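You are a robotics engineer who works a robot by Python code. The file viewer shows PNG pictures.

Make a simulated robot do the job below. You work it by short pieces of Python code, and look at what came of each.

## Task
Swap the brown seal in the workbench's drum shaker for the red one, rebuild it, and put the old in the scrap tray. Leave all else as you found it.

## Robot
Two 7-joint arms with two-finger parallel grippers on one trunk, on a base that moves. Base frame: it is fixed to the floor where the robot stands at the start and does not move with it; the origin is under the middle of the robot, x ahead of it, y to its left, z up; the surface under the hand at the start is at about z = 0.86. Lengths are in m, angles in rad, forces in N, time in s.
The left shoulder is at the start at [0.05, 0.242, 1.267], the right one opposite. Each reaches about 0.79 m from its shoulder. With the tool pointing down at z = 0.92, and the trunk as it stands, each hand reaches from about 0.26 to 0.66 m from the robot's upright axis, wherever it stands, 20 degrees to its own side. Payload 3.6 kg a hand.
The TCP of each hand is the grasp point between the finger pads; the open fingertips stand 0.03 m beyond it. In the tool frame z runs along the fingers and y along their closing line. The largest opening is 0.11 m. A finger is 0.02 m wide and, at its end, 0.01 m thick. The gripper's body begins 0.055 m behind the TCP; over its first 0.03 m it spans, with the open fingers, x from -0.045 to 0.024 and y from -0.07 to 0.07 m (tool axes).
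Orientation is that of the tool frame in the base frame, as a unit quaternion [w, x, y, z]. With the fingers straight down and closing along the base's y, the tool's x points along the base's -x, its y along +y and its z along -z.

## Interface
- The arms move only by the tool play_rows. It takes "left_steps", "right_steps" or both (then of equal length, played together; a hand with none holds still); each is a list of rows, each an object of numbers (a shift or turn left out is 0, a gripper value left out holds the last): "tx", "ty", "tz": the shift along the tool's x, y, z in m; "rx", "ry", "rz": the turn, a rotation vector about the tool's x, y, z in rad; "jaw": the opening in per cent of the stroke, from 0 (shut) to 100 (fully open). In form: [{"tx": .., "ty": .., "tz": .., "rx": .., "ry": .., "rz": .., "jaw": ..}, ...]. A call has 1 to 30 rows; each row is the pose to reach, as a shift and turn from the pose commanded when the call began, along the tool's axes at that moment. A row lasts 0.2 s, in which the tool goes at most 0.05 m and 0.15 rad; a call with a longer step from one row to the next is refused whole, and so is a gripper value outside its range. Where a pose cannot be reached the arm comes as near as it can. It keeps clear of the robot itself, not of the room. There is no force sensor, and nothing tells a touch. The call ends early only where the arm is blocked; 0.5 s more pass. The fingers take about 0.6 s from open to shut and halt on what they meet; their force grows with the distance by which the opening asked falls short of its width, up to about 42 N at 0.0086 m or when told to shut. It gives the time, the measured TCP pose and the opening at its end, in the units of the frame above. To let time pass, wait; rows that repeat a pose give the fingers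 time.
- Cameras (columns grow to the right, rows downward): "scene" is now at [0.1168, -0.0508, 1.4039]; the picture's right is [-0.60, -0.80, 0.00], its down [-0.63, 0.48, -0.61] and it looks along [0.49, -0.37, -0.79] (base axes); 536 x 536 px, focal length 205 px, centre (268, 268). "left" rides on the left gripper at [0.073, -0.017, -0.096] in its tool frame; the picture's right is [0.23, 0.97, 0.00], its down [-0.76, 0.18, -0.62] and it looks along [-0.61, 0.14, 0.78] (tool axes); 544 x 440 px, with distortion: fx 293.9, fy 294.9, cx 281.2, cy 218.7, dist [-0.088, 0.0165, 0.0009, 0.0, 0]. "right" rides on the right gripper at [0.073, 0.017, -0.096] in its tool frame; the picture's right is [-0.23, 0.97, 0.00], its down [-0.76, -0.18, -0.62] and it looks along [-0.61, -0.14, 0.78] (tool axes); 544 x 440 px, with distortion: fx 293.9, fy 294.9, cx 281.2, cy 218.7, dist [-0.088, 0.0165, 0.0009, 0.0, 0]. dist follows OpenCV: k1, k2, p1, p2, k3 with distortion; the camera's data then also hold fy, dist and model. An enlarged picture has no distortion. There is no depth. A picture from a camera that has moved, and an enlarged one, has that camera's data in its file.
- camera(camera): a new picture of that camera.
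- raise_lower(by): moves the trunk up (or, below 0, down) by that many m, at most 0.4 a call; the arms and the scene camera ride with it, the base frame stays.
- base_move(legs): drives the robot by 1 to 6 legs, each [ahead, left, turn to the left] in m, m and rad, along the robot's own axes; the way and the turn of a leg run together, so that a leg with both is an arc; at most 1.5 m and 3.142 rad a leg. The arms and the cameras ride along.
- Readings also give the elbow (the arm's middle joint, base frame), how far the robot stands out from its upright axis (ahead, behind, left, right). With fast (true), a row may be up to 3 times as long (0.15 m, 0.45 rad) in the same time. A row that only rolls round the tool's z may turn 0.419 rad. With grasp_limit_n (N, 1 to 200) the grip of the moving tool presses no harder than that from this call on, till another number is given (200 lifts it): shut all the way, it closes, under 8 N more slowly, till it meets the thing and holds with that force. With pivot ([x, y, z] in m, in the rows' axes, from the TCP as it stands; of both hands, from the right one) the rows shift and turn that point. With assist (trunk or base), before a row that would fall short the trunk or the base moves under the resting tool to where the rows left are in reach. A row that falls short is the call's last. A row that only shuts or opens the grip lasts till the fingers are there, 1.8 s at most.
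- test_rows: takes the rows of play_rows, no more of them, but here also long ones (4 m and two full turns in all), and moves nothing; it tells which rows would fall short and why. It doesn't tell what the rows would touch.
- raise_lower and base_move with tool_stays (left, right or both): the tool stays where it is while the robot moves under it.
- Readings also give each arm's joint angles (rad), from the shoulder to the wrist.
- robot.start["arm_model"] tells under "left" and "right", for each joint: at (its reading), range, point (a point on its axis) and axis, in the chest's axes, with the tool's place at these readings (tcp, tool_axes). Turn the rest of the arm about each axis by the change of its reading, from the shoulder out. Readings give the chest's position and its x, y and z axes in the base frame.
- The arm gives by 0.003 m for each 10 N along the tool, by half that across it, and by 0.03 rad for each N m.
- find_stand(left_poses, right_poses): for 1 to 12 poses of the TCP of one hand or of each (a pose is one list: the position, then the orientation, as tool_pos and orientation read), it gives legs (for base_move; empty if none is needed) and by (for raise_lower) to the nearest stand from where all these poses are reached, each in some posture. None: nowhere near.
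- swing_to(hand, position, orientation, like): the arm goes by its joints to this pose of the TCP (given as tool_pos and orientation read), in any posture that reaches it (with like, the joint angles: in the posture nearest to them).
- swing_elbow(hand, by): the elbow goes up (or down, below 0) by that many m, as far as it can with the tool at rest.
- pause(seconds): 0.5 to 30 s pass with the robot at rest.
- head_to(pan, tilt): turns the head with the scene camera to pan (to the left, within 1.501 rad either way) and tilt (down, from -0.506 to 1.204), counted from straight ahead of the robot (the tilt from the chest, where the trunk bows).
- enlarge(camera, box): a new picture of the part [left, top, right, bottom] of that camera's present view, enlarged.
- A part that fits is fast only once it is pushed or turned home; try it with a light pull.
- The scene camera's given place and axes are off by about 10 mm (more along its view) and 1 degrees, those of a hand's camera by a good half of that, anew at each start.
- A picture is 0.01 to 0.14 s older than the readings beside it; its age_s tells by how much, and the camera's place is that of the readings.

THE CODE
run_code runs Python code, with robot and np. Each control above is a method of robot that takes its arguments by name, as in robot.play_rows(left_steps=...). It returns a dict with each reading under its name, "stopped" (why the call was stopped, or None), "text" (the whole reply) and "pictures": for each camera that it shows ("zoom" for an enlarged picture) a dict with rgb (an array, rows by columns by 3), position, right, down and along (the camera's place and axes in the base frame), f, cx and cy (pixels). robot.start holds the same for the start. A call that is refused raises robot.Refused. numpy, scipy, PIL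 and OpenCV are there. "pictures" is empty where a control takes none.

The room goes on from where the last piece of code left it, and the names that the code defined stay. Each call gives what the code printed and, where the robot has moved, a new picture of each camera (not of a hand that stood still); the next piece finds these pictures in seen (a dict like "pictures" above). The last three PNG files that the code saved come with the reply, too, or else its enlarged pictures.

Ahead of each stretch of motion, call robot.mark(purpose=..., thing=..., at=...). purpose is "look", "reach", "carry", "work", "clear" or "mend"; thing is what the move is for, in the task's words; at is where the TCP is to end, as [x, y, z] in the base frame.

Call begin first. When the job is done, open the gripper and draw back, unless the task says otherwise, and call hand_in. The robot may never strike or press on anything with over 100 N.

Request:
begin()

```text
The code runs in /workdir/runs/start0.
t: 0.0
left_tool_pos: [0.4607, -0.0295, 1.358]
left_orientation: [0.0, 0.0, 1.0, 0.001]
left_finger_gap: 0.1097
left_joint angles: [2.4, -0.087, -1.874, 0.897, -1.566, 2.224, -2.981]
left_elbow: [0.2828, 0.1858, 1.4685]
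right_tool_pos: [0.3341, -0.46, 1.2012]
right_orientation: [0.0, 0.0, 1.0, 0.0]
right_finger_gap: 0.1101
right_joint angles: [1.693, -0.248, 1.189, 1.974, 0.414, 2.47, 0.414]
right_elbow: [0.3614, -0.1926, 1.2893]
trunk travel left (down, up): [-0.382, 0.382]
robot x, y, heading: [0.0007, 0.0017, -0.0]
stands out: [0.515, 0.281, 0.299, 0.531]
chest position: [0.032, -0.0003, 1.2688]
chest axes: [[0.9964, 0.0, -0.0848], [0.0, 1.0, 0.0001], [0.0848, -0.0001, 0.9964]]
head pan, tilt: [-0.648, 0.915]
at 0 s; pictures: scene, right, left
```

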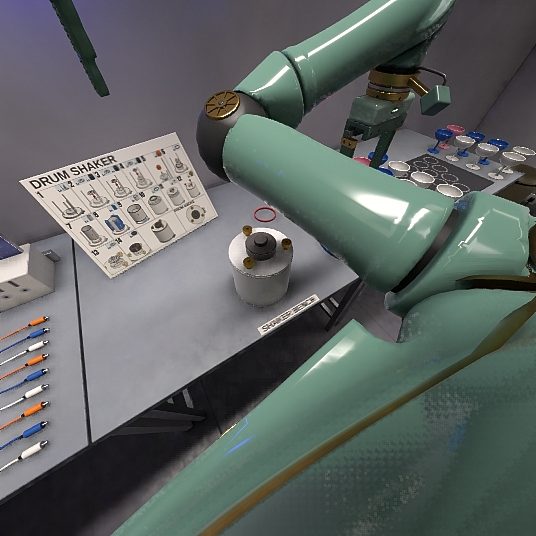

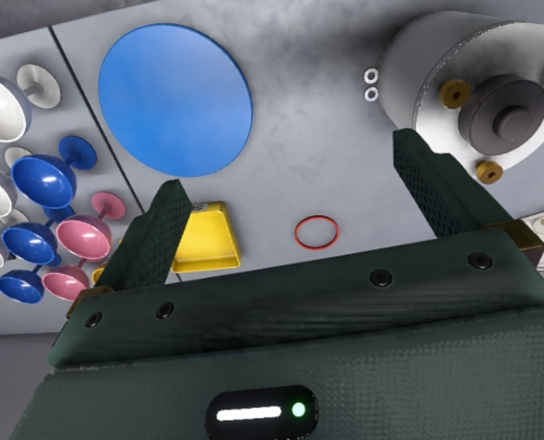

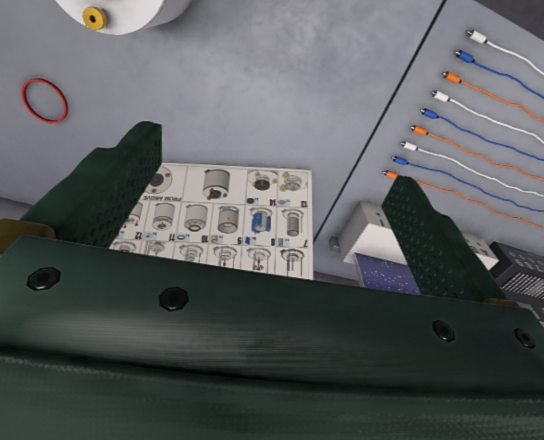

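```python
from PIL import Image
print(robot.start.keys())
print(robot.start['arm_model'])
def sv(p,name):
    Image.fromarray(np.asarray(p['rgb']).astype(np.uint8)).save(name)
r=robot.enlarge(camera='scene',box=[10,110,230,290]); sv(r['pictures']['zoom'],'a.png')
print({k:v for k,v in r['pictures']['zoom'].items() if k!='rgb'}, r['pictures']['zoom']['rgb'].shape)
r=robot.enlarge(camera='scene',box=[210,195,330,335]); sv(r['pictures']['zoom'],'b.png')
r=robot.enlarge(camera='right',box=[344,0,544,200]); sv(r['pictures']['zoom'],'c.png')
```

```text
dict_keys(['stopped', 'text', 't', 'left_tool_pos', 'left_orientation', 'left_finger_gap', 'left_joint angles', 'left_elbow', 'right_tool_pos', 'right_orientation', 'right_finger_gap', 'right_joint angles', 'right_elbow', 'trunk travel left (down, up)', 'robot x, y, heading', 'stands out', 'chest position', 'chest axes', 'head pan, tilt', 'pictures', 'arm_model'])
{'left': {'at': [2.40035, -0.08814, -1.87396, 0.89658, -1.56539, 2.2239, -2.98015], 'range': [[-1.15192, 2.96706], [-0.40143, 2.56563], [-2.56563, 2.56563], [0.03491, 2.51327], [-2.86234, 2.86234], [-2.86234, 2.86234], [-3.00197, 3.00197]], 'point': [[0.0194, 0.1739, 0.0002], [0.0194, 0.2419, 0.0002], [0.0823, 0.2337, 0.069], [0.2339, 0.1867, 0.2219], [0.2966, 0.1285, 0.2668], [0.4039, -0.0277, 0.3163], [0.4085, -0.0277, 0.2615]], 'axis': [[0.0, -1.0, 0.0001], [-0.738, 0.0001, 0.6748], [-0.6722, 0.0879, -0.7351], [0.722, 0.2973, -0.6247], [-0.5475, 0.7976, -0.2532], [0.0959, 0.8548, 0.51], [-0.0852, 0.0003, 0.9964]], 'slides': [False, False, False, False, False, False, False], 'tcp': [0.42, -0.0277, 0.127], 'tool_axes': [[-0.9964, -0.0002, -0.0852], [-0.0002, 1.0, -0.0003], [0.0852, -0.0003, -0.9964]]}, 'right': {'at': [1.69262, -0.24819, 1.18839, 1.97379, 0.41417, 2.46947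, 0.41382], 'range': [[-1.15192, 2.96706], [-0.40143, 2.56563], [-2.56563, 2.56563], [0.03491, 2.51327], [-2.86234, 2.86234], [-2.86234, 2.86234], [-3.00197, 3.00197]], 'point': [[0.0194, -0.1735, 0.0002], [0.0193, -0.2415, 0.0003], [0.1094, -0.2186, 0.0113], [0.3248, -0.1911, 0.0488], [0.3332, -0.28, 0.086], [0.2918, -0.4608, 0.1487], [0.2965, -0.4608, 0.0939]], 'axis': [[0.0, -1.0, 0.0001], [0.1221, -0.0001, -0.9925], [0.9621, 0.2456, 0.1183], [0.2042, -0.3618, -0.9096], [-0.2113, -0.9236, 0.32], [0.3893, -0.793, -0.4686], [0.085, -0.0002, -0.9964]], 'slides': [False, False, False, False, False, False, False], 'tcp': [0.308, -0.4609, -0.0406], 'tool_axes': [[-0.9964, 0.0002, -0.085], [0.0002, 1.0, -0.0002], [0.085, -0.0002, -0.9964]]}}
{'position': array([ 0.1168, -0.0508,  1.4039]), 'right': array([-6.028e-01, -7.979e-01,  2.000e-04]), 'down': array([-0.6324,  0.4776, -0.6099]), 'along': array([ 0.4865, -0.3678, -0.7925]), 'f': 500.3, 'cx': 628.6, 'cy': 433.7, 'age_s': 0.035} (536, 536, 3)
at 0 s; pictures: a.png, b.png, c.png
```

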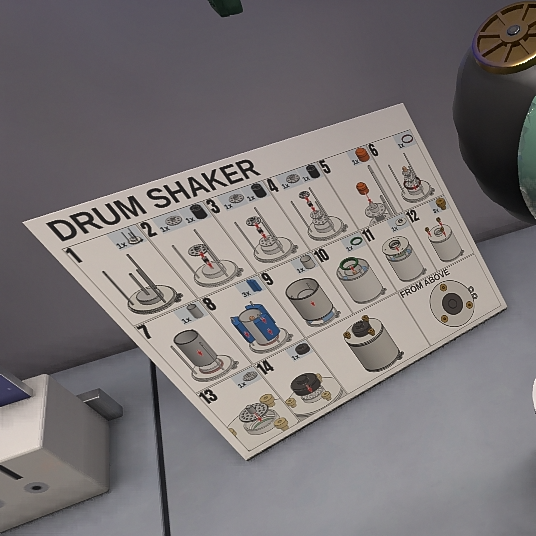

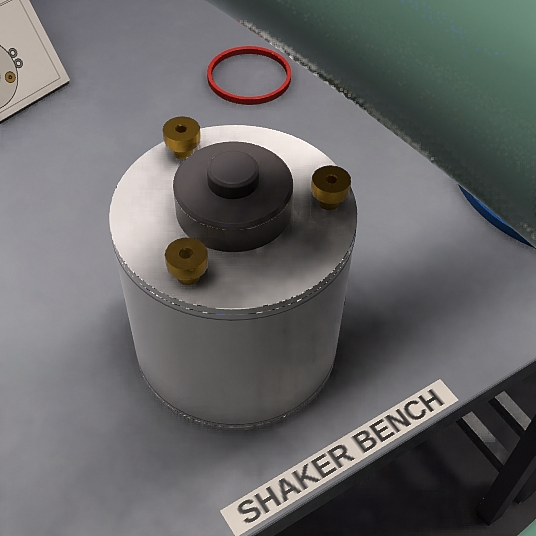

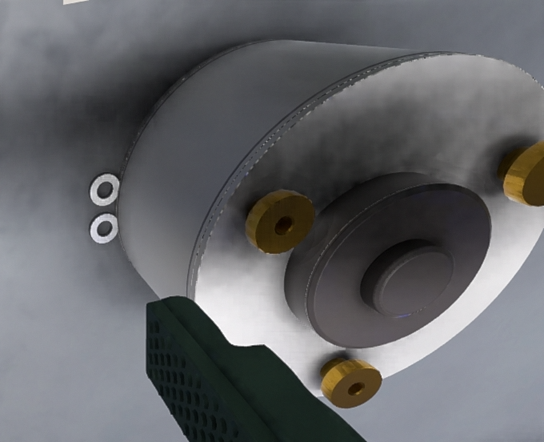

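```python
import cv2
from scipy.spatial.transform import Rotation as R
def proj(p,X):
    X=np.atleast_2d(X)-np.array(p['position'])
    z=X@np.array(p['along']); x=X@np.array(p['right'])/z; y=X@np.array(p['down'])/z
    if p.get('dist') is not None:
        k1,k2,p1,p2,k3=p['dist']; r2=x*x+y*y; s=1+k1*r2+k2*r2*r2+k3*r2**3
        x,y=x*s+2*p1*x*y+p2*(r2+2*x*x), y*s+p1*(r2+2*y*y)+2*p2*x*y
    return np.stack([p['cx']+p['f']*x,p['cy']+p.get('fy',p['f'])*y],-1)
def ray(p,u,v):
    x=(u-p['cx'])/p['f']; y=(v-p['cy'])/p.get('fy',p['f'])
    if p.get('dist') is not None:
        q=cv2.undistortPoints(np.array([[[x,y]]],float),np.eye(3),np.array(p['dist'],float))[0,0]; x,y=q
    d=np.array(p['along'])+x*np.array(p['right'])+y*np.array(p['down'])
    return np.array(p['position']),d/np.linalg.norm(d)
def onz(p,u,v,z):
    o,d=ray(p,u,v); return o+d*(z-o[2])/d[2]
def tri(rays):
    A=np.zeros((3,3));b=np.zeros(3)
    for o,d in rays:
        M=np.eye(3)-np.outer(d,d);A+=M;b+=M@o
    X=np.linalg.solve(A,b)
    return X,[np.linalg.norm(np.cross(X-o,d)) for o,d in rays]
S0=robot.start['pictures']
print({k:v for k,v in S0['right'].items() if k!='rgb'})
# mosaic at 6x
def mosaic(cam,box,t=89):
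    sc=S0[cam]
    k=6.0
    W=int((box[2]-box[0])*k);H=int((box[3]-box[1])*k)
    out=np.zeros((H,W,3),np.uint8)
    for y0 in range(box[1],box[3],t-8):
        for x0 in range(box[0],box[2],t-8):
            z=robot.enlarge(camera=cam,box=[x0,y0,x0+t,y0+t])['pictures']['zoom']
            s=z['f']/sc['f']
            # zoom px -> mosaic px
            a=k/s
            M=np.array([[a,0,(sc['cx']-box[0])*k-a*z['cx']],[0,a,(sc['cy']-box[1])*k-a*z['cy']]])
            im=cv2.warpAffine(np.asarray(z['rgb']).astype(np.uint8),M,(W,H),flags=cv2.INTER_CUBIC)
            m=np.zeros(z['rgb'].shape[:2],np.uint8);m[4:-4,4:-4]=255
            m=cv2.warpAffine(m,M,(W,H),flags=cv2.INTER_NEAREST)>0
            out[m]=im[m]
    return out
mo=mosaic('scene',[10,120,230,290])
Image.fromarray(mo).save('mo.png')
src=np.float32([[19.5,179.5],[175.5,132],[218,213.5],[111,279]]); src=(src-[10,120])*6
dst=np.float32([[0,0],[1600,0],[1600,1150],[0,1150]])
Hm=cv2.getPerspectiveTransform(src.astype(np.float32),dst)
rect=cv2.warpPerspective(mo,Hm,(1600,1150),flags=cv2.INTER_CUBIC)
Image.fromarray(rect).save('rect.png')
```

```text
{'position': array([ 0.2626, -0.445 ,  1.2952]), 'right': array([ 2.272e-01,  9.738e-01, -7.000e-04]), 'down': array([ 0.761 , -0.1771,  0.6242]), 'along': array([ 0.6077, -0.1422, -0.7813]), 'f': 293.9, 'cx': 281.2, 'cy': 218.7, 'fy': 294.9, 'dist': array([-0.088 ,  0.0165,  0.0009,  0.    ,  0.    ]), 'model': 'radial', 'age_s': 0.026}
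at 0 s; pictures: mo.png, rect.png
```

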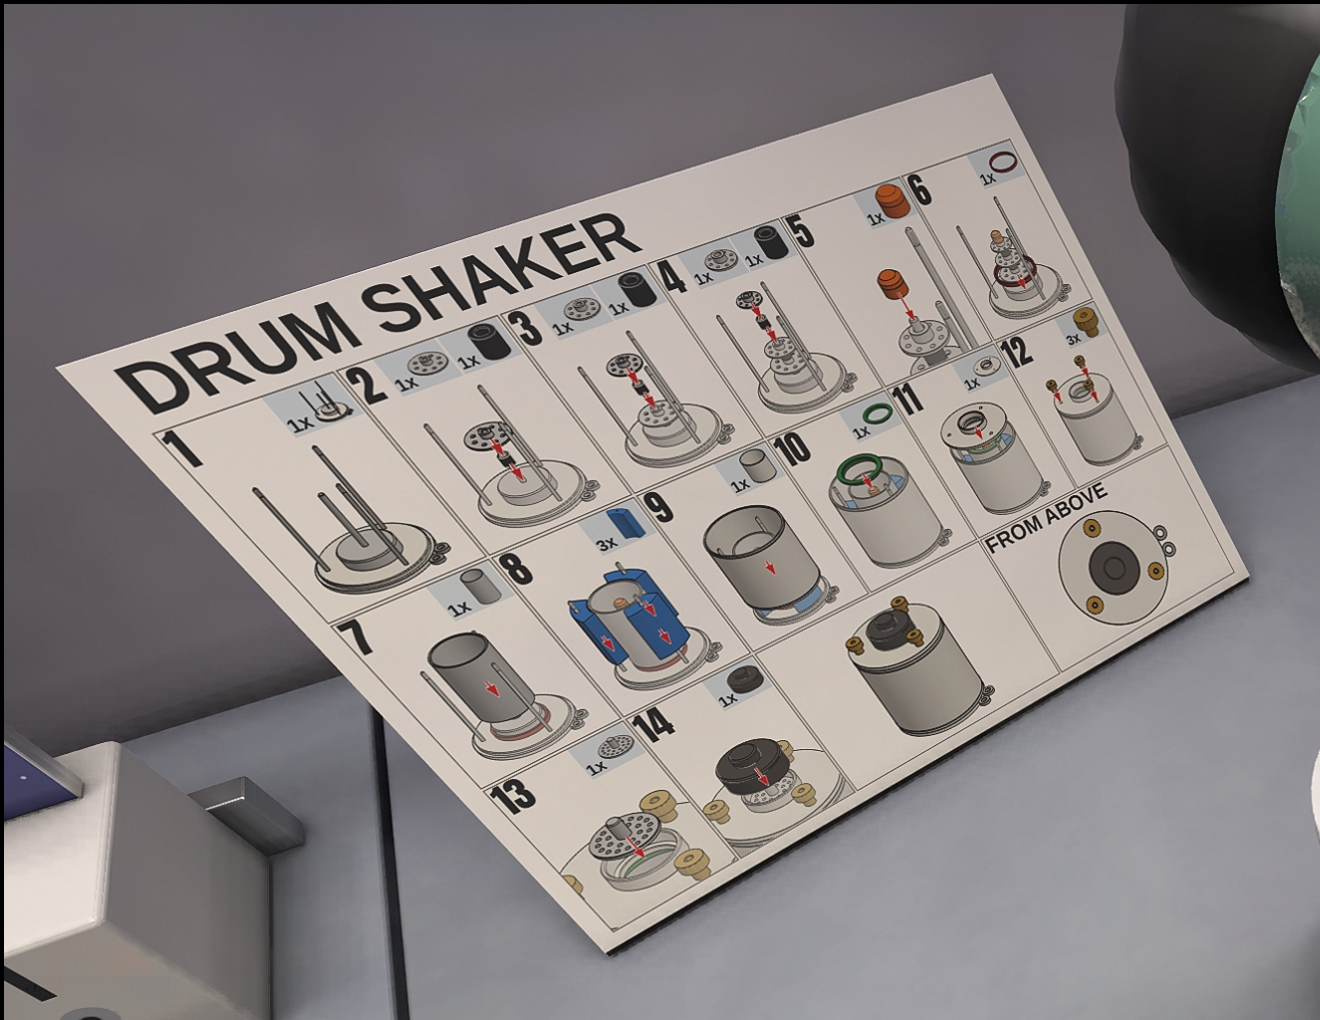

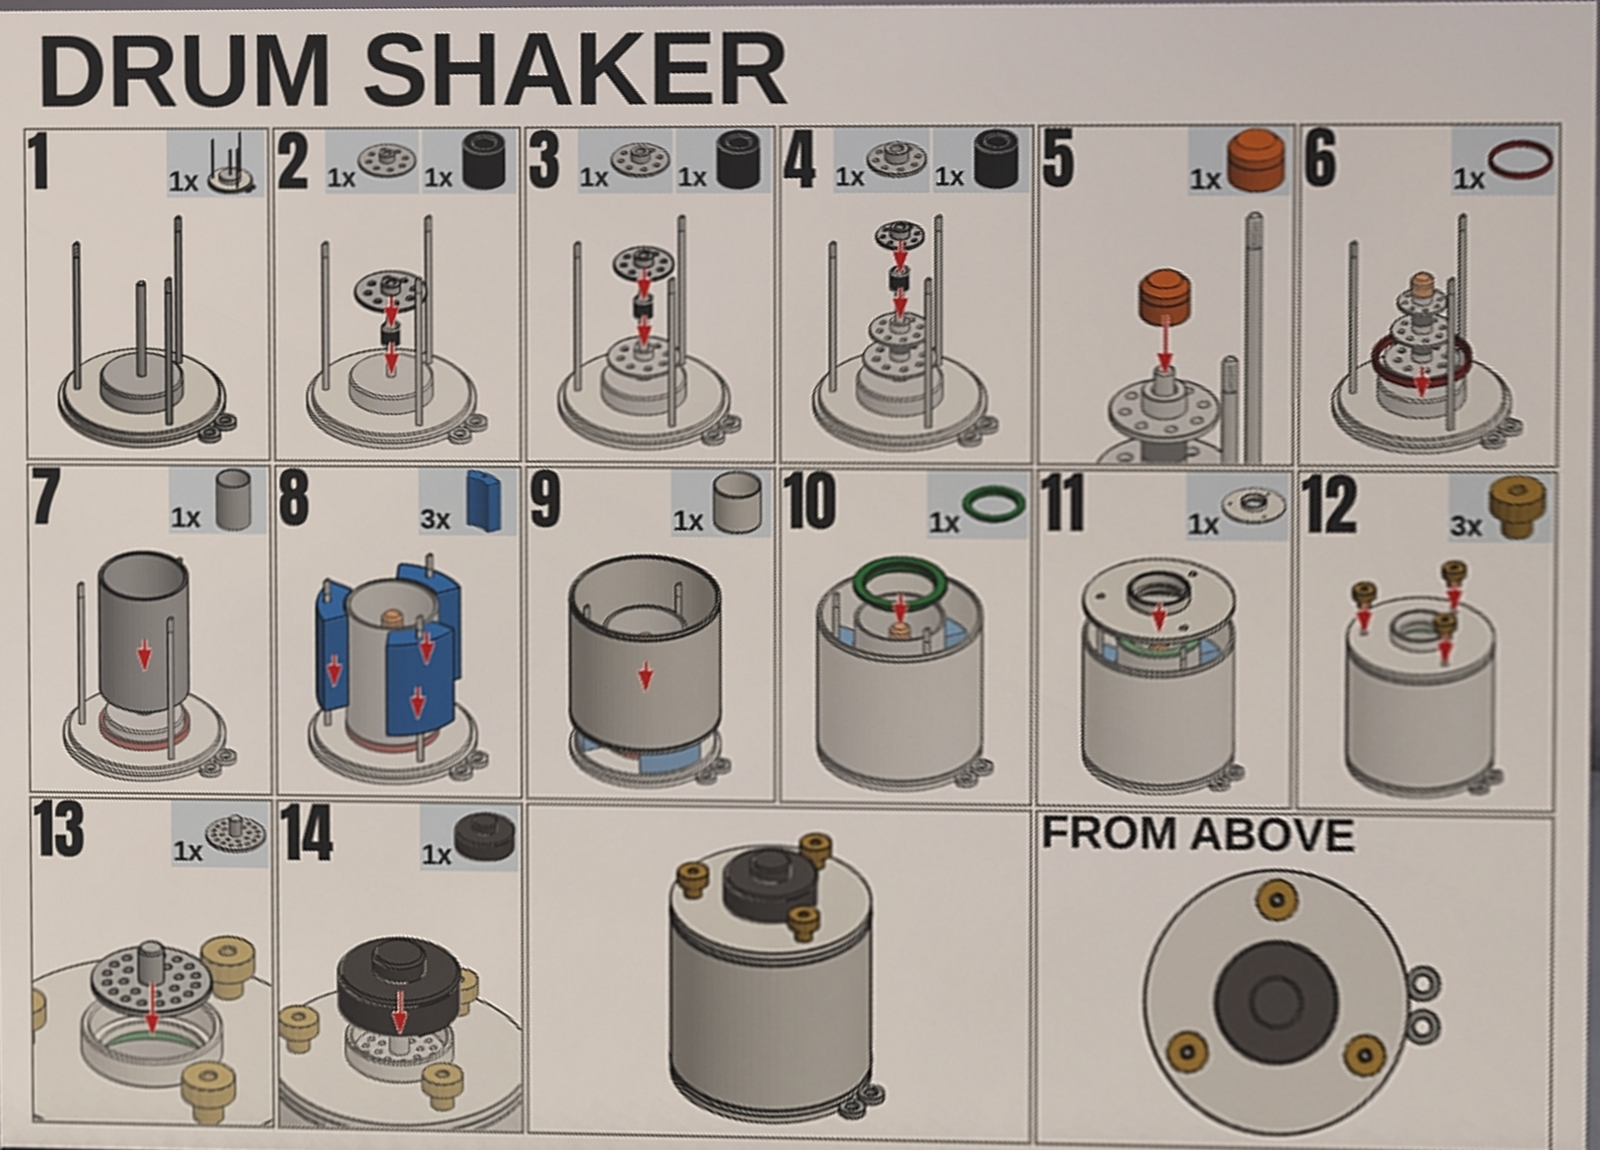

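```python
def zoom(cam,box,name=None):
    z=robot.enlarge(camera=cam,box=[int(b) for b in box])['pictures']['zoom']
    if name: sv(z,name)
    return z
Zs=zoom('scene',[216,218,306,308],'a.png')
Zr=zoom('right',[424,60,544,190],'b.png')
Zl=zoom('left',[0,0,220,178],'c.png')
for z in (Zs,Zr,Zl): print({k:v for k,v in z.items() if k!='rgb'},z['rgb'].shape)
```

```text
{'position': array([ 0.1168, -0.0508,  1.4039]), 'right': array([-6.028e-01, -7.979e-01,  2.000e-04]), 'down': array([-0.6324,  0.4776, -0.6099]), 'along': array([ 0.4865, -0.3678, -0.7925]), 'f': 1223.0, 'cx': 309.7, 'cy': 297.8, 'age_s': 0.035} (536, 536, 3)
{'position': array([ 0.2626, -0.445 ,  1.2952]), 'right': array([ 2.272e-01,  9.738e-01, -7.000e-04]), 'down': array([ 0.761 , -0.1771,  0.6242]), 'along': array([ 0.6077, -0.1422, -0.7813]), 'f': 897.8, 'cx': -391.4, 'cy': 531.0, 'age_s': 0.026} (442, 544, 3)
{'position': array([ 0.3872, -0.0472,  1.4541]), 'right': array([-2.272e-01,  9.739e-01,  6.000e-04]), 'down': array([0.7623, 0.1774, 0.6225]), 'along': array([ 0.6061,  0.1419, -0.7826]), 'f': 630.6, 'cx': 676.0, 'cy': 527.1, 'age_s': 0.039} (442, 544, 3)
at 0 s; pictures: a.png, b.png, c.png
```

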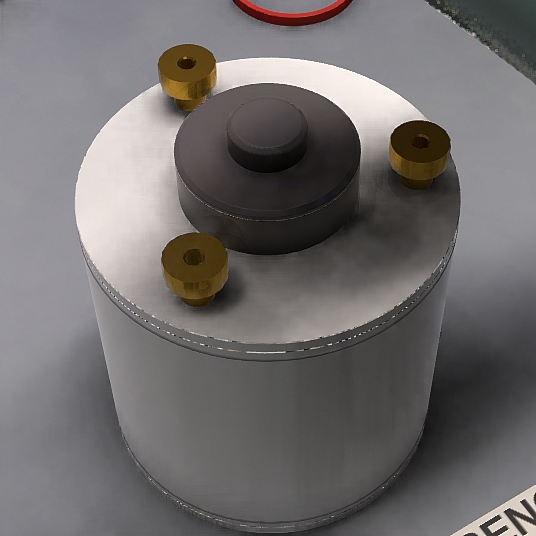

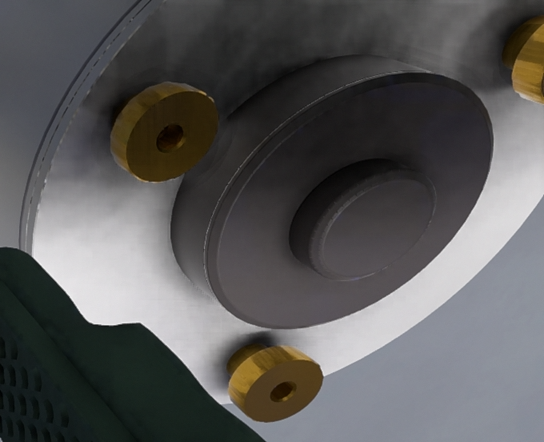

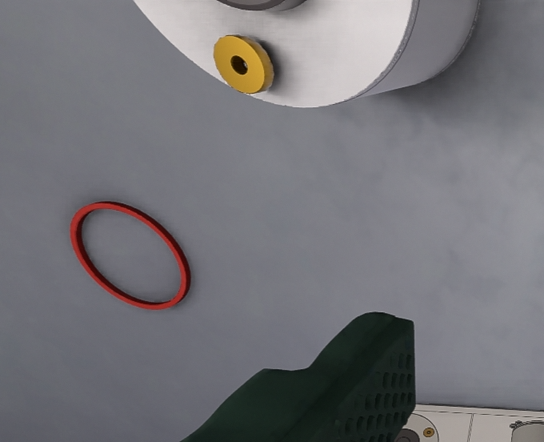

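```python
np.set_printoptions(precision=4,suppress=True,linewidth=150)
A=tri([ray(Zs,187,62),ray(Zr,283,391),ray(Zl,239,65)]);print('A',A)
print(tri([ray(Zr,283,391),ray(Zl,239,65)]))
B=tri([ray(Zs,421,141),ray(Zr,170,138)]);print('B',B)
K=tri([ray(Zs,267,124),ray(Zr,380,225)]);print('K',K)
print('ring',tri([ray(S0['scene'],265,214.5),ray(S0['right'],317,231.5),ray(Zl,130,255)]))
print('ring',tri([ray(S0['right'],317,231.5),ray(Zl,130,255)]))
zt=A[0][2]
for n,(u,v) in dict(A=(187,62),B=(421,141),C=(195,257)).items(): print(n,onz(Zs,u,v,zt))
for n,(u,v) in dict(blue=(175,100),blueL=(99,90),blueR=(253,110),blueT=(160,23),blueB=(190,176),tray1=(225,202),tray2=(240,266),tray3=(172,272),eye1=(371,76),eye2=(371,94),seam1=(50,28),seam2=(140,205),edge=(0,38),edge2=(160,0),ringL=(295,232),ringR=(339,231)).items(): print(n,onz(S0['right'],u,v,0.86))
for n,(u,v) in dict(sheetL=(111,279),sheetR=(218,213),edge1=(90,443),edge2=(360,278),seam=(75,238),label1=(262,337),label2=(319,299),box=(54,290)).items(): print(n,onz(S0['scene'],u,v,0.86))
```

```text
A (array([ 0.4599, -0.2604,  1.044 ]), [np.float64(0.0139323593674465), np.float64(0.008479325182696807), np.float64(0.007638676691958484)])
(array([ 0.4543, -0.2672,  1.0415]), [np.float64(0.0012380822765953084), np.float64(0.001238082276595144)])
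B (array([ 0.3722, -0.3082,  1.0364]), [np.float64(0.007080313692604291), np.float64(0.007080313692604257)])
K (array([ 0.4057, -0.254 ,  1.0501]), [np.float64(0.008221280766733938), np.float64(0.00822128076673401)])
ring (array([ 0.6459, -0.4581,  0.8813]), [np.float64(0.01823766043351066), np.float64(0.013075993218547953), np.float64(0.01070454074453533)])
ring (array([ 0.6389, -0.4653,  0.8804]), [np.float64(0.007164092932929631), np.float64(0.007164092932929479)])
A [ 0.4735 -0.2534  1.044 ]
B [ 0.3751 -0.3036  1.044 ]
C [ 0.3797 -0.1948  1.044 ]
blue [ 0.3499 -0.6252  0.86  ]
blueL [ 0.3071 -0.7287  0.86  ]
blueR [ 0.3918 -0.5182  0.86  ]
blueT [ 0.2535 -0.6029  0.86  ]
blueB [ 0.4746 -0.6553  0.86  ]
tray1 [ 0.5401 -0.615   0.86  ]
tray2 [ 0.709  -0.6417  0.86  ]
tray3 [ 0.6944 -0.7987  0.86  ]
eye1 [ 0.3819 -0.3444  0.86  ]
eye2 [ 0.4068 -0.3459  0.86  ]
seam1 [ 0.2176 -0.749   0.86  ]
seam2 [ 0.5095 -0.7732  0.86  ]
edge [ 0.2075 -0.826   0.86  ]
edge2 [ 0.2302 -0.5919  0.86  ]
ringL [ 0.6397 -0.5054  0.86  ]
ringR [ 0.6569 -0.4205  0.86  ]
sheetL [0.7189 0.1258 0.86  ]
sheetR [ 0.8108 -0.3114  0.86  ]
edge1 [0.3116 0.2522 0.86  ]
edge2 [ 0.2396 -0.5153  0.86  ]
seam [1.0024 0.1908 0.86  ]
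label1 [ 0.2758 -0.1511  0.86  ]
label2 [ 0.2652 -0.3545  0.86  ]
box [0.7805 0.2757 0.86  ]
at 0 s; pictures: none, as the robot has not moved
```

```python
z=zoom('right',[160,185,270,285],'a.png')
z=zoom('left',[140,150,330,290],'b.png')
z=zoom('right',[0,0,300,243],'c.png')
```

```text
at 0 s; pictures: a.png, b.png, c.png
```

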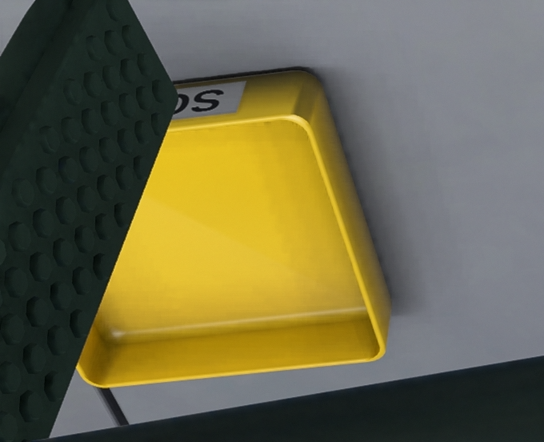

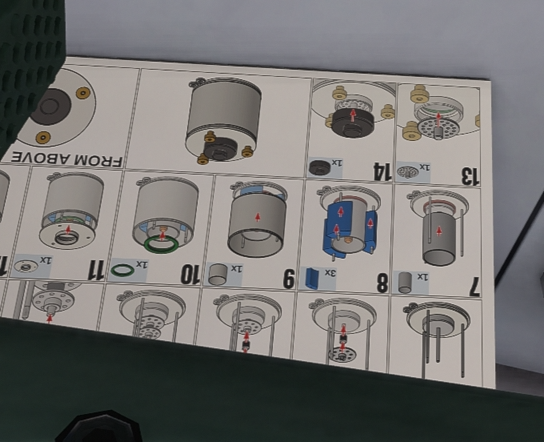

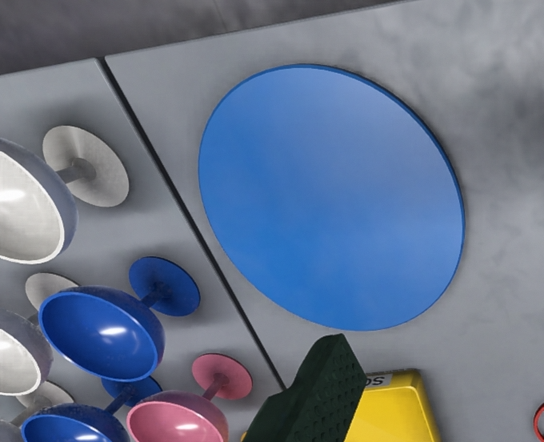

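```python
z=zoom('left',[240,160,320,225],'a.png')
z=zoom('left',[230,195,320,268],'b.png')
z=zoom('left',[140,190,230,263],'c.png')
for n in 'abc':
    Image.open(n+'.png').rotate(180).resize((1088,884),Image.LANCZOS).save(n+'.png')
```

```text
at 0 s; pictures: a.png, b.png, c.png
```

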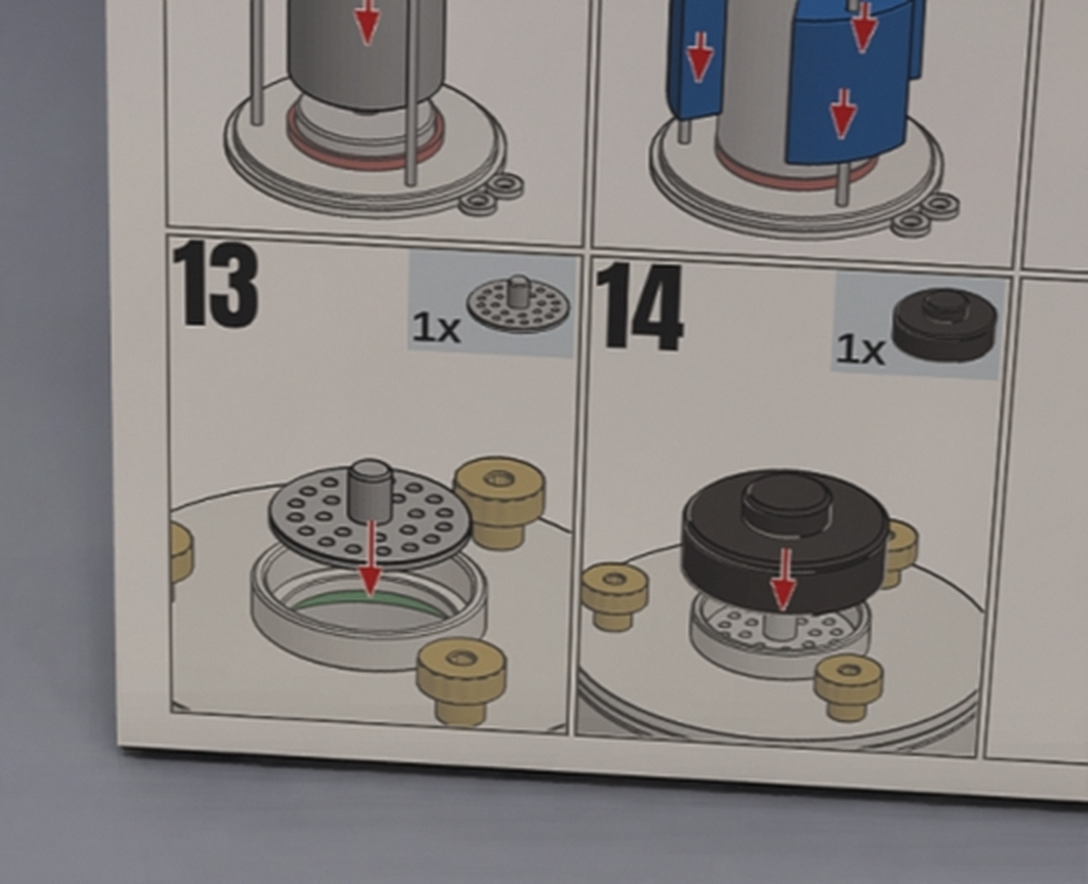

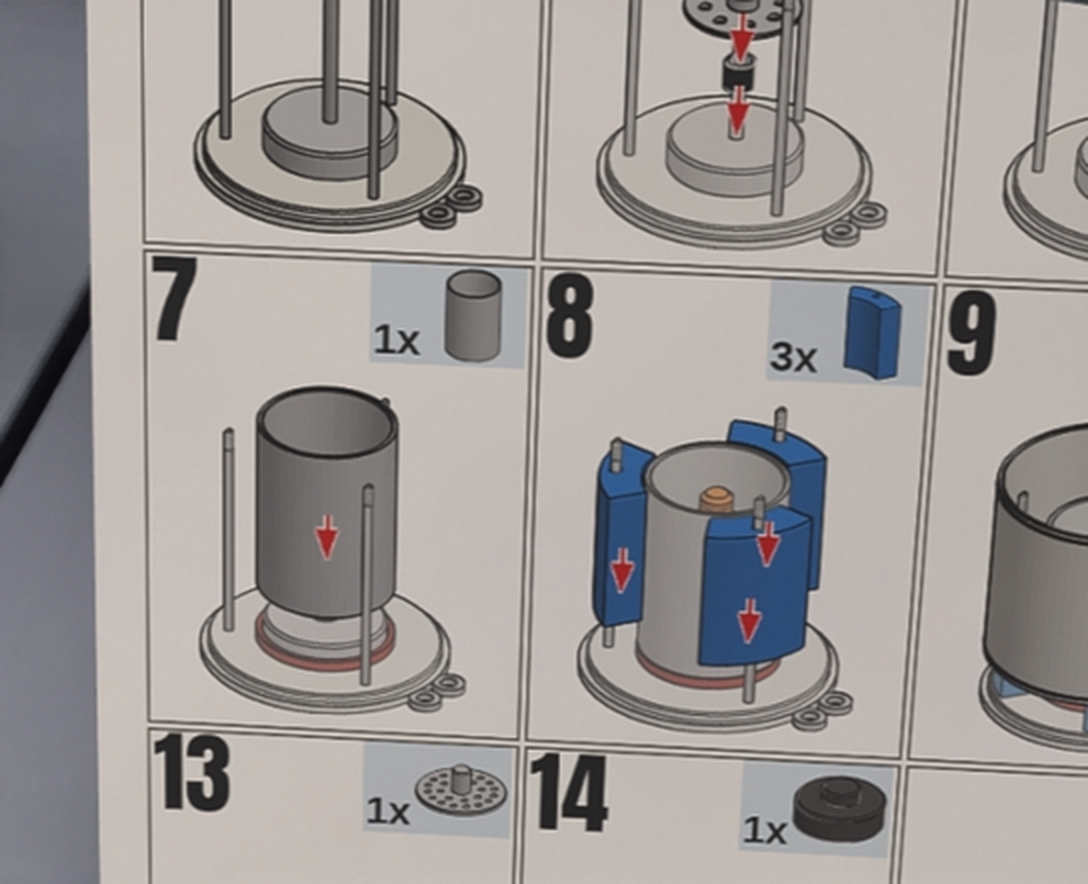

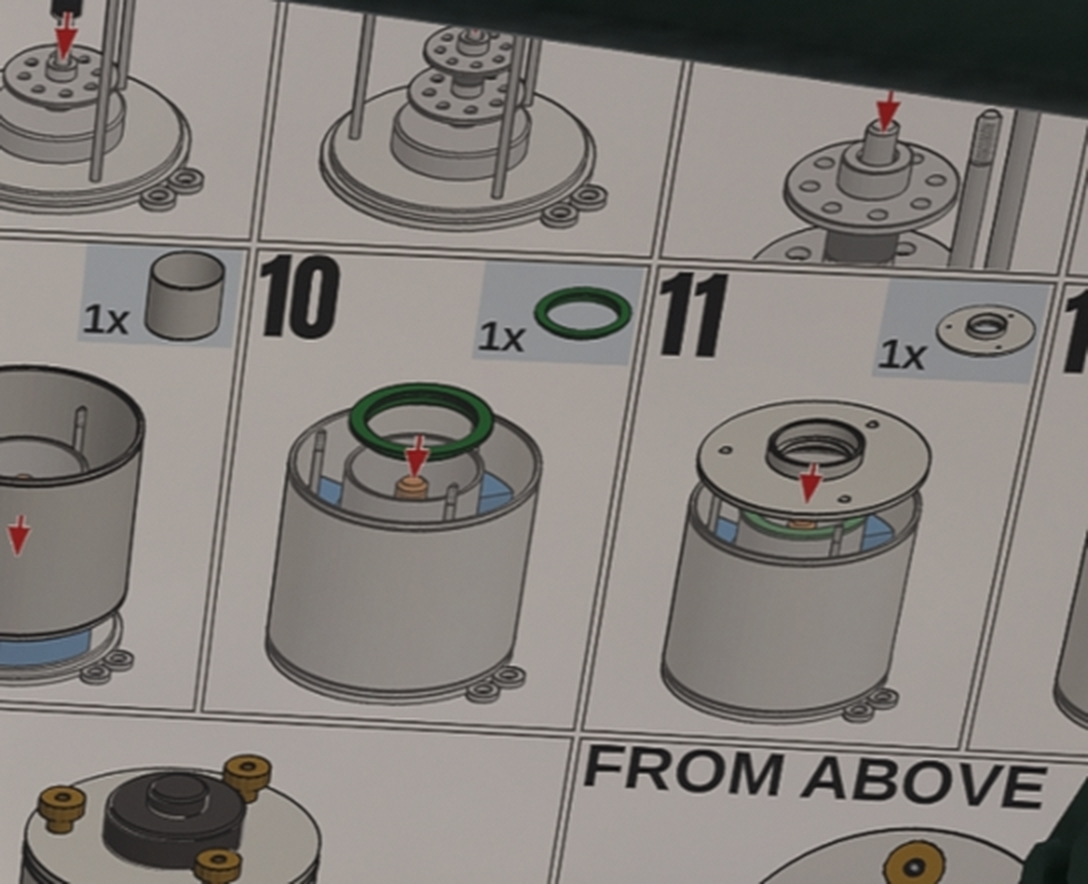

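```python
def q2R(q): return R.from_quat([q[1],q[2],q[3],q[0]]).as_matrix()
def R2q(M):
    q=R.from_matrix(M).as_quat(); return [q[3],q[0],q[1],q[2]]
st=robot.start
def pose(r,h): return np.array(r[h+'_tool_pos'],float),q2R(r[h+'_orientation'])
F1=zoom('right',[370,110,544,252]); F2=zoom('right',[70,170,230,300]); F3=zoom('scene',[325,50,465,190])
def mark(z,pts,name,scale=2,lab=True):
    im=cv2.resize(np.asarray(z['rgb']).astype(np.uint8),None,fx=scale,fy=scale,interpolation=cv2.INTER_CUBIC)
    if pts is not None and len(pts):
        for i,(u,v) in enumerate(proj(z,np.array(pts))):
            cv2.circle(im,(int((u+.5)*scale),int((v+.5)*scale)),2,(255,0,255),-1)
    Image.fromarray(im).save(name)
p,Rm=pose(st,'right')
pts=[p+Rm@np.array([x,y,z]) for x in(-.01,.01) for y in(-.055,.055) for z in(0.03,0.02,0.01,0,-.02,-.055)]
mark(F1,pts,'a.png');mark(F2,pts,'b.png');mark(F3,pts,'c.png')
r=robot.camera(camera='right'); print(r['text']); print(r.keys())
```

```text
taken
dict_keys(['stopped', 'text', 'taken', 'pictures'])
at 0 s; pictures: a.png, b.png, c.png
```

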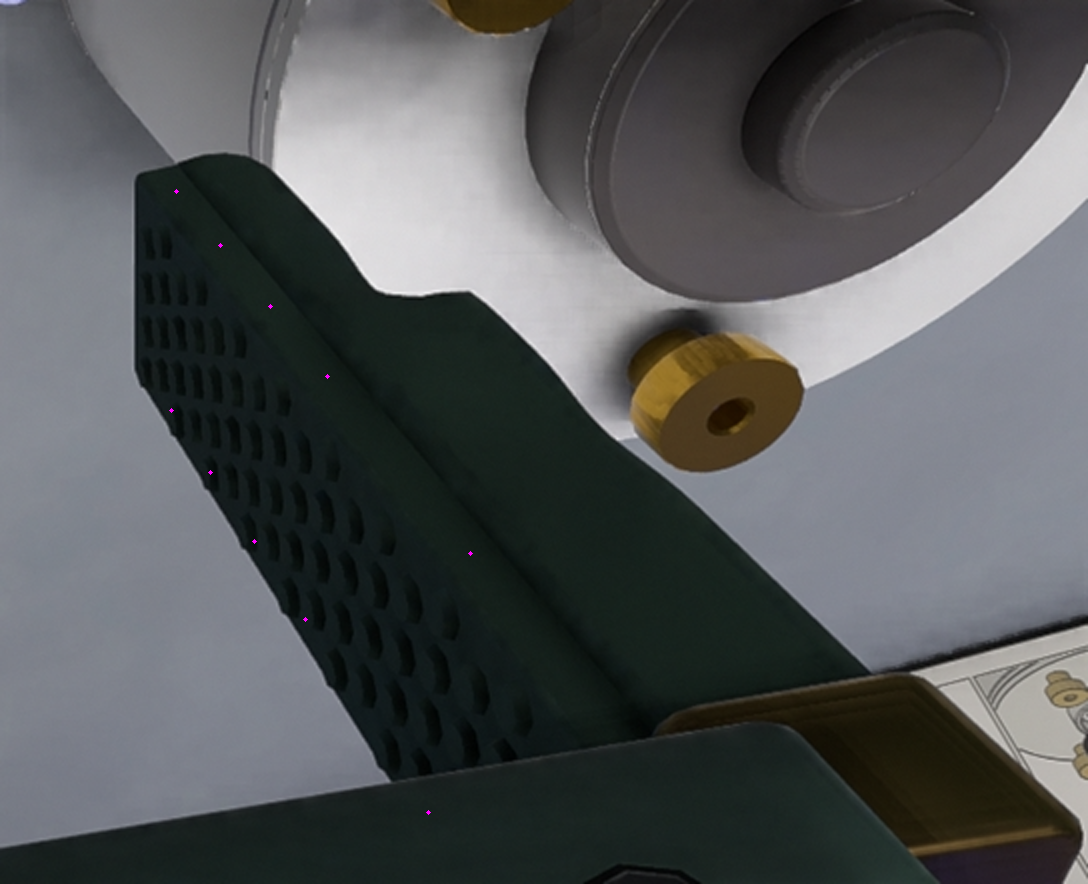

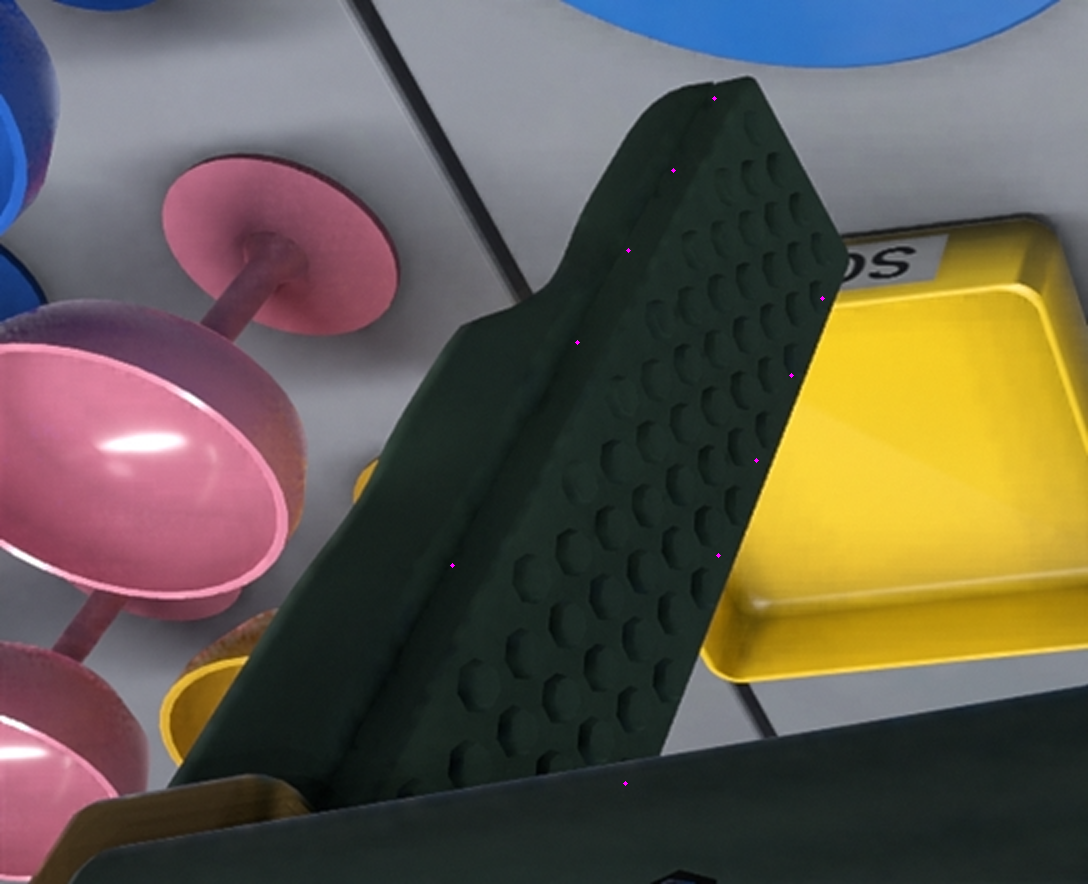

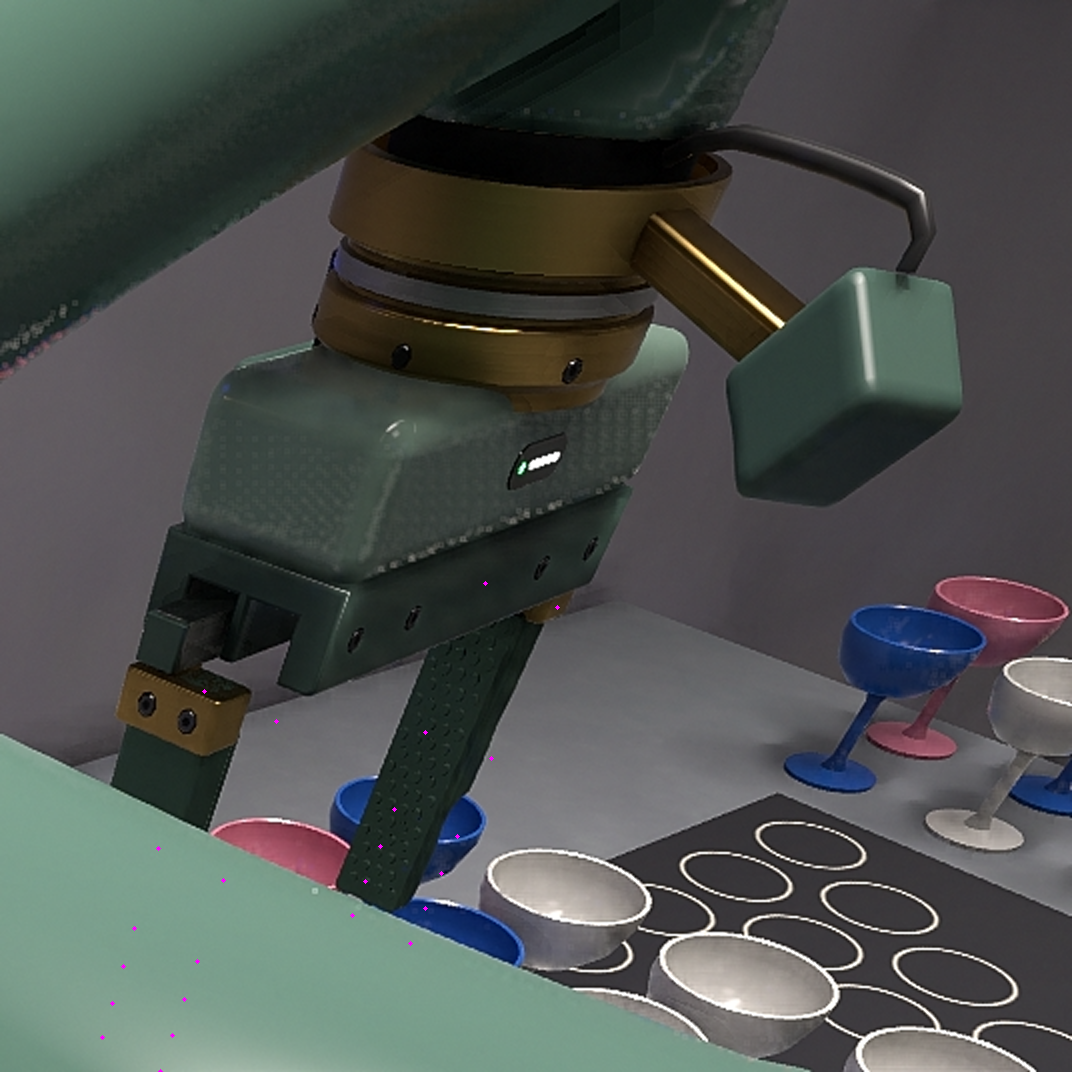

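```python
import pickle, time
R0=np.diag([-1.,1,-1])
def Rz(a): return R.from_rotvec([0,0,a]).as_matrix()
def Ry(a): return R.from_rotvec([0,a,0]).as_matrix()
def Rx(a): return R.from_rotvec([a,0,0]).as_matrix()
def down(psi): return Rz(psi)@R0
def yaw_of(M): return np.arctan2(-M[0,1],M[1,1])
CMD={h:list(pose(st,h))+[100.] for h in('left','right')}
LAST=dict(st)
def upd(r):
    for k,v in r.items():
        if k not in('pictures',): LAST[k]=v
def rep(h='right'):
    p,M=pose(LAST,h); e=R.from_matrix(M@CMD[h][1].T).as_rotvec()
    print(f"t={LAST['t']} {h} p={p} yaw={yaw_of(M):.3f} dp(mm)={np.round((p-CMD[h][0])*1000,1)} drot={np.round(e,4)} gap={LAST[h+'_finger_gap']} j={LAST[h+'_joint angles']} stop={LAST['stopped']}")
def mkrows(h,poses):
    p0,M0,_=CMD[h]; rows=[]
    for p,M,j in poses:
        t=M0.T@(np.array(p)-p0); rv=R.from_matrix(M0.T@M).as_rotvec()
        rows.append(dict(tx=float(t[0]),ty=float(t[1]),tz=float(t[2]),rx=float(rv[0]),ry=float(rv[1]),rz=float(rv[2]),jaw=float(j)))
    return rows
def seg(a,b,v=0.04,w=0.13,n=None,ease=True):
    # a,b=(p,M,jaw) -> list of poses after a
    pa,Ma,ja=a; pb,Mb,jb=b; pa=np.array(pa,float);pb=np.array(pb,float)
    rv=R.from_matrix(Mb@Ma.T).as_rotvec()
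    need=max(np.linalg.norm(pb-pa)/v,np.linalg.norm(rv)/w,1e-9)
    if n is None: n=int(np.ceil(need+(1 if ease and need>1 else 0)))
    n=max(n,1)
    wts=np.ones(n)
    if ease and n>=3: wts[0]=wts[-1]=0.5
    s=np.cumsum(wts)/wts.sum()
    return [(pa+(pb-pa)*k,R.from_rotvec(rv*k).as_matrix()@Ma,ja+(jb-ja)*k) for k in s]
def play(h,poses,quiet=False,**kw):
    i=0
    while i<len(poses):
        ch=poses[i:i+30]
        # keep relative rotation under pi in one call
        M0=CMD[h][1]; acc=0; Mp=M0; k=0
        for q in ch:
            acc+=np.linalg.norm(R.from_matrix(Mp.T@q[1]).as_rotvec()); Mp=q[1]
            if acc>3.05 and not kw.get('longroll'): break
            k+=1
        ch=ch[:max(k,1)]
        r=robot.play_rows(**{h+'_steps':mkrows(h,ch)},**{a:b for a,b in kw.items() if a!='longroll'}); upd(r)
        if r['stopped']:
            print('STOPPED',r['text']); p,M=pose(r,h); CMD[h]=[p,M,ch[-1][2]]; rep(h); return False
        CMD[h]=[np.array(ch[-1][0],float),ch[-1][1],ch[-1][2]]; i+=len(ch)
    LAST['rtext']=r['text']
    if not quiet: rep(h)
    return True
def cur(h='right'): return tuple(CMD[h])
def go(p=None,M=None,jaw=None,h='right',v=0.04,w=0.13,n=None,**kw):
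    a=cur(h); b=(a[0] if p is None else np.array(p,float),a[1] if M is None else M,a[2] if jaw is None else jaw)
    return play(h,seg(a,b,v,w,n),**kw)
def test(h,poses):
    r=robot.test_rows(**{h+'_steps':mkrows(h,poses)}); print(r['text']); return r
VIEWS={}
def snap(tag,cam='right',boxes=()):
    full=robot.camera(camera=cam)['pictures'][cam]
    zs=[zoom(cam,b) for b in boxes]
    V=dict(cam=cam,full=full,zs=zs,read={k:v for k,v in LAST.items() if k!='arm_model'}); VIEWS[tag]=V; return V
def boxat(pic,X,half):
    u,v=proj(pic,np.array(X))[0]; H,W=pic['rgb'].shape[:2]; hh=half*H/W
    u=np.clip(u,half,W-half); v=np.clip(v,hh,H-hh)
    return [round(u-half),round(v-hh),round(u+half),round(v+hh)]
def tiles(cam):
    if cam=='scene': return [[x,y,x+180,y+180] for x in(90,250) for y in(100,260)]
    return [[x,y,x+200,y+162] for x in(0,172,344) for y in(0,130)]
snap('r0','right',tiles('right')); snap('l0','left',tiles('left')); snap('s0','scene',[[200,190,330,320]])
W1=(np.array([0.395,-0.315,1.19]),down(-0.45),85.)
W2=(np.array([0.402,-0.262,1.115]),down(-1.0),60.)
test('right',[W1,W2])
robot.mark(purpose='reach',thing='cap of the drum shaker',at=[0.402,-0.262,1.075])
go(*W1); print(LAST['rtext'])
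snap('r1','right',tiles('right'))
go(*W2)
snap('r2','right',tiles('right'));
```

```text
right hand would fall short: row 2 (row 2: joint 2, 3 at its end (1 is at the shoulder); short by 0.077 m and 0.454 rad; another posture of the arm reaches the last pose; with assist the robot looks for a place from which the rows are in reach)
t=1.1 right p=[ 0.363  -0.3941  1.1951] yaw=-0.214 dp(mm)=[-32.  -79.1   5.1] drot=[ 0.003  -0.0048  0.2355] gap=0.1 j=[1.539, -0.41, 1.033, 2.028, 0.155, 2.857, 0.443] stop=None
t: 1.1
left_tool_pos: [0.4608, -0.0297, 1.358]
left_orientation: [0.0, 0.0, 1.0, 0.001]
left_finger_gap: 0.1097
left_joint angles: [2.398, -0.087, -1.874, 0.897, -1.566, 2.222, -2.979]
left_elbow: [0.2822, 0.1867, 1.469]
right_tool_pos: [0.363, -0.3941, 1.1951]
right_orientation: [0.002, 0.107, 0.994, 0.002]
right_finger_gap: 0.1
right_joint angles: [1.539, -0.41, 1.033, 2.028, 0.155, 2.857, 0.443]
right_elbow: [0.3438, -0.1385, 1.2446]
right hand out of reach, approached as far as the arm can: row 3 (row 3: joint 2, 6 at its end (1 is at the shoulder); short by 0.025 m and 0.07 rad)
right joints allow a turn about the tool's z of: [2.443, -3.491]
trunk travel left (down, up): [-0.382, 0.382]
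robot x, y, heading: [0.0007, 0.0016, -0.0]
stands out: [0.516, 0.281, 0.299, 0.46]
chest position: [0.0296, -0.001, 1.2678]
chest axes: [[0.9964, -0.0001, -0.0844], [0.0001, 1.0, 0.0004], [0.0844, -0.0004, 0.9964]]
head pan, tilt: [-0.648, 0.915]
t=1.9 right p=[ 0.3644 -0.3936  1.1953] yaw=-0.229 dp(mm)=[ -37.6 -131.6   80.3] drot=[-0.001  -0.0018  0.7714] gap=0.0911 j=[1.532, -0.412, 1.03, 2.03, 0.154, 2.862, 0.456] stop=None
at 2 s; pictures: scene, right, 057_zoom.png, 058_zoom.png, 059_zoom.png
```

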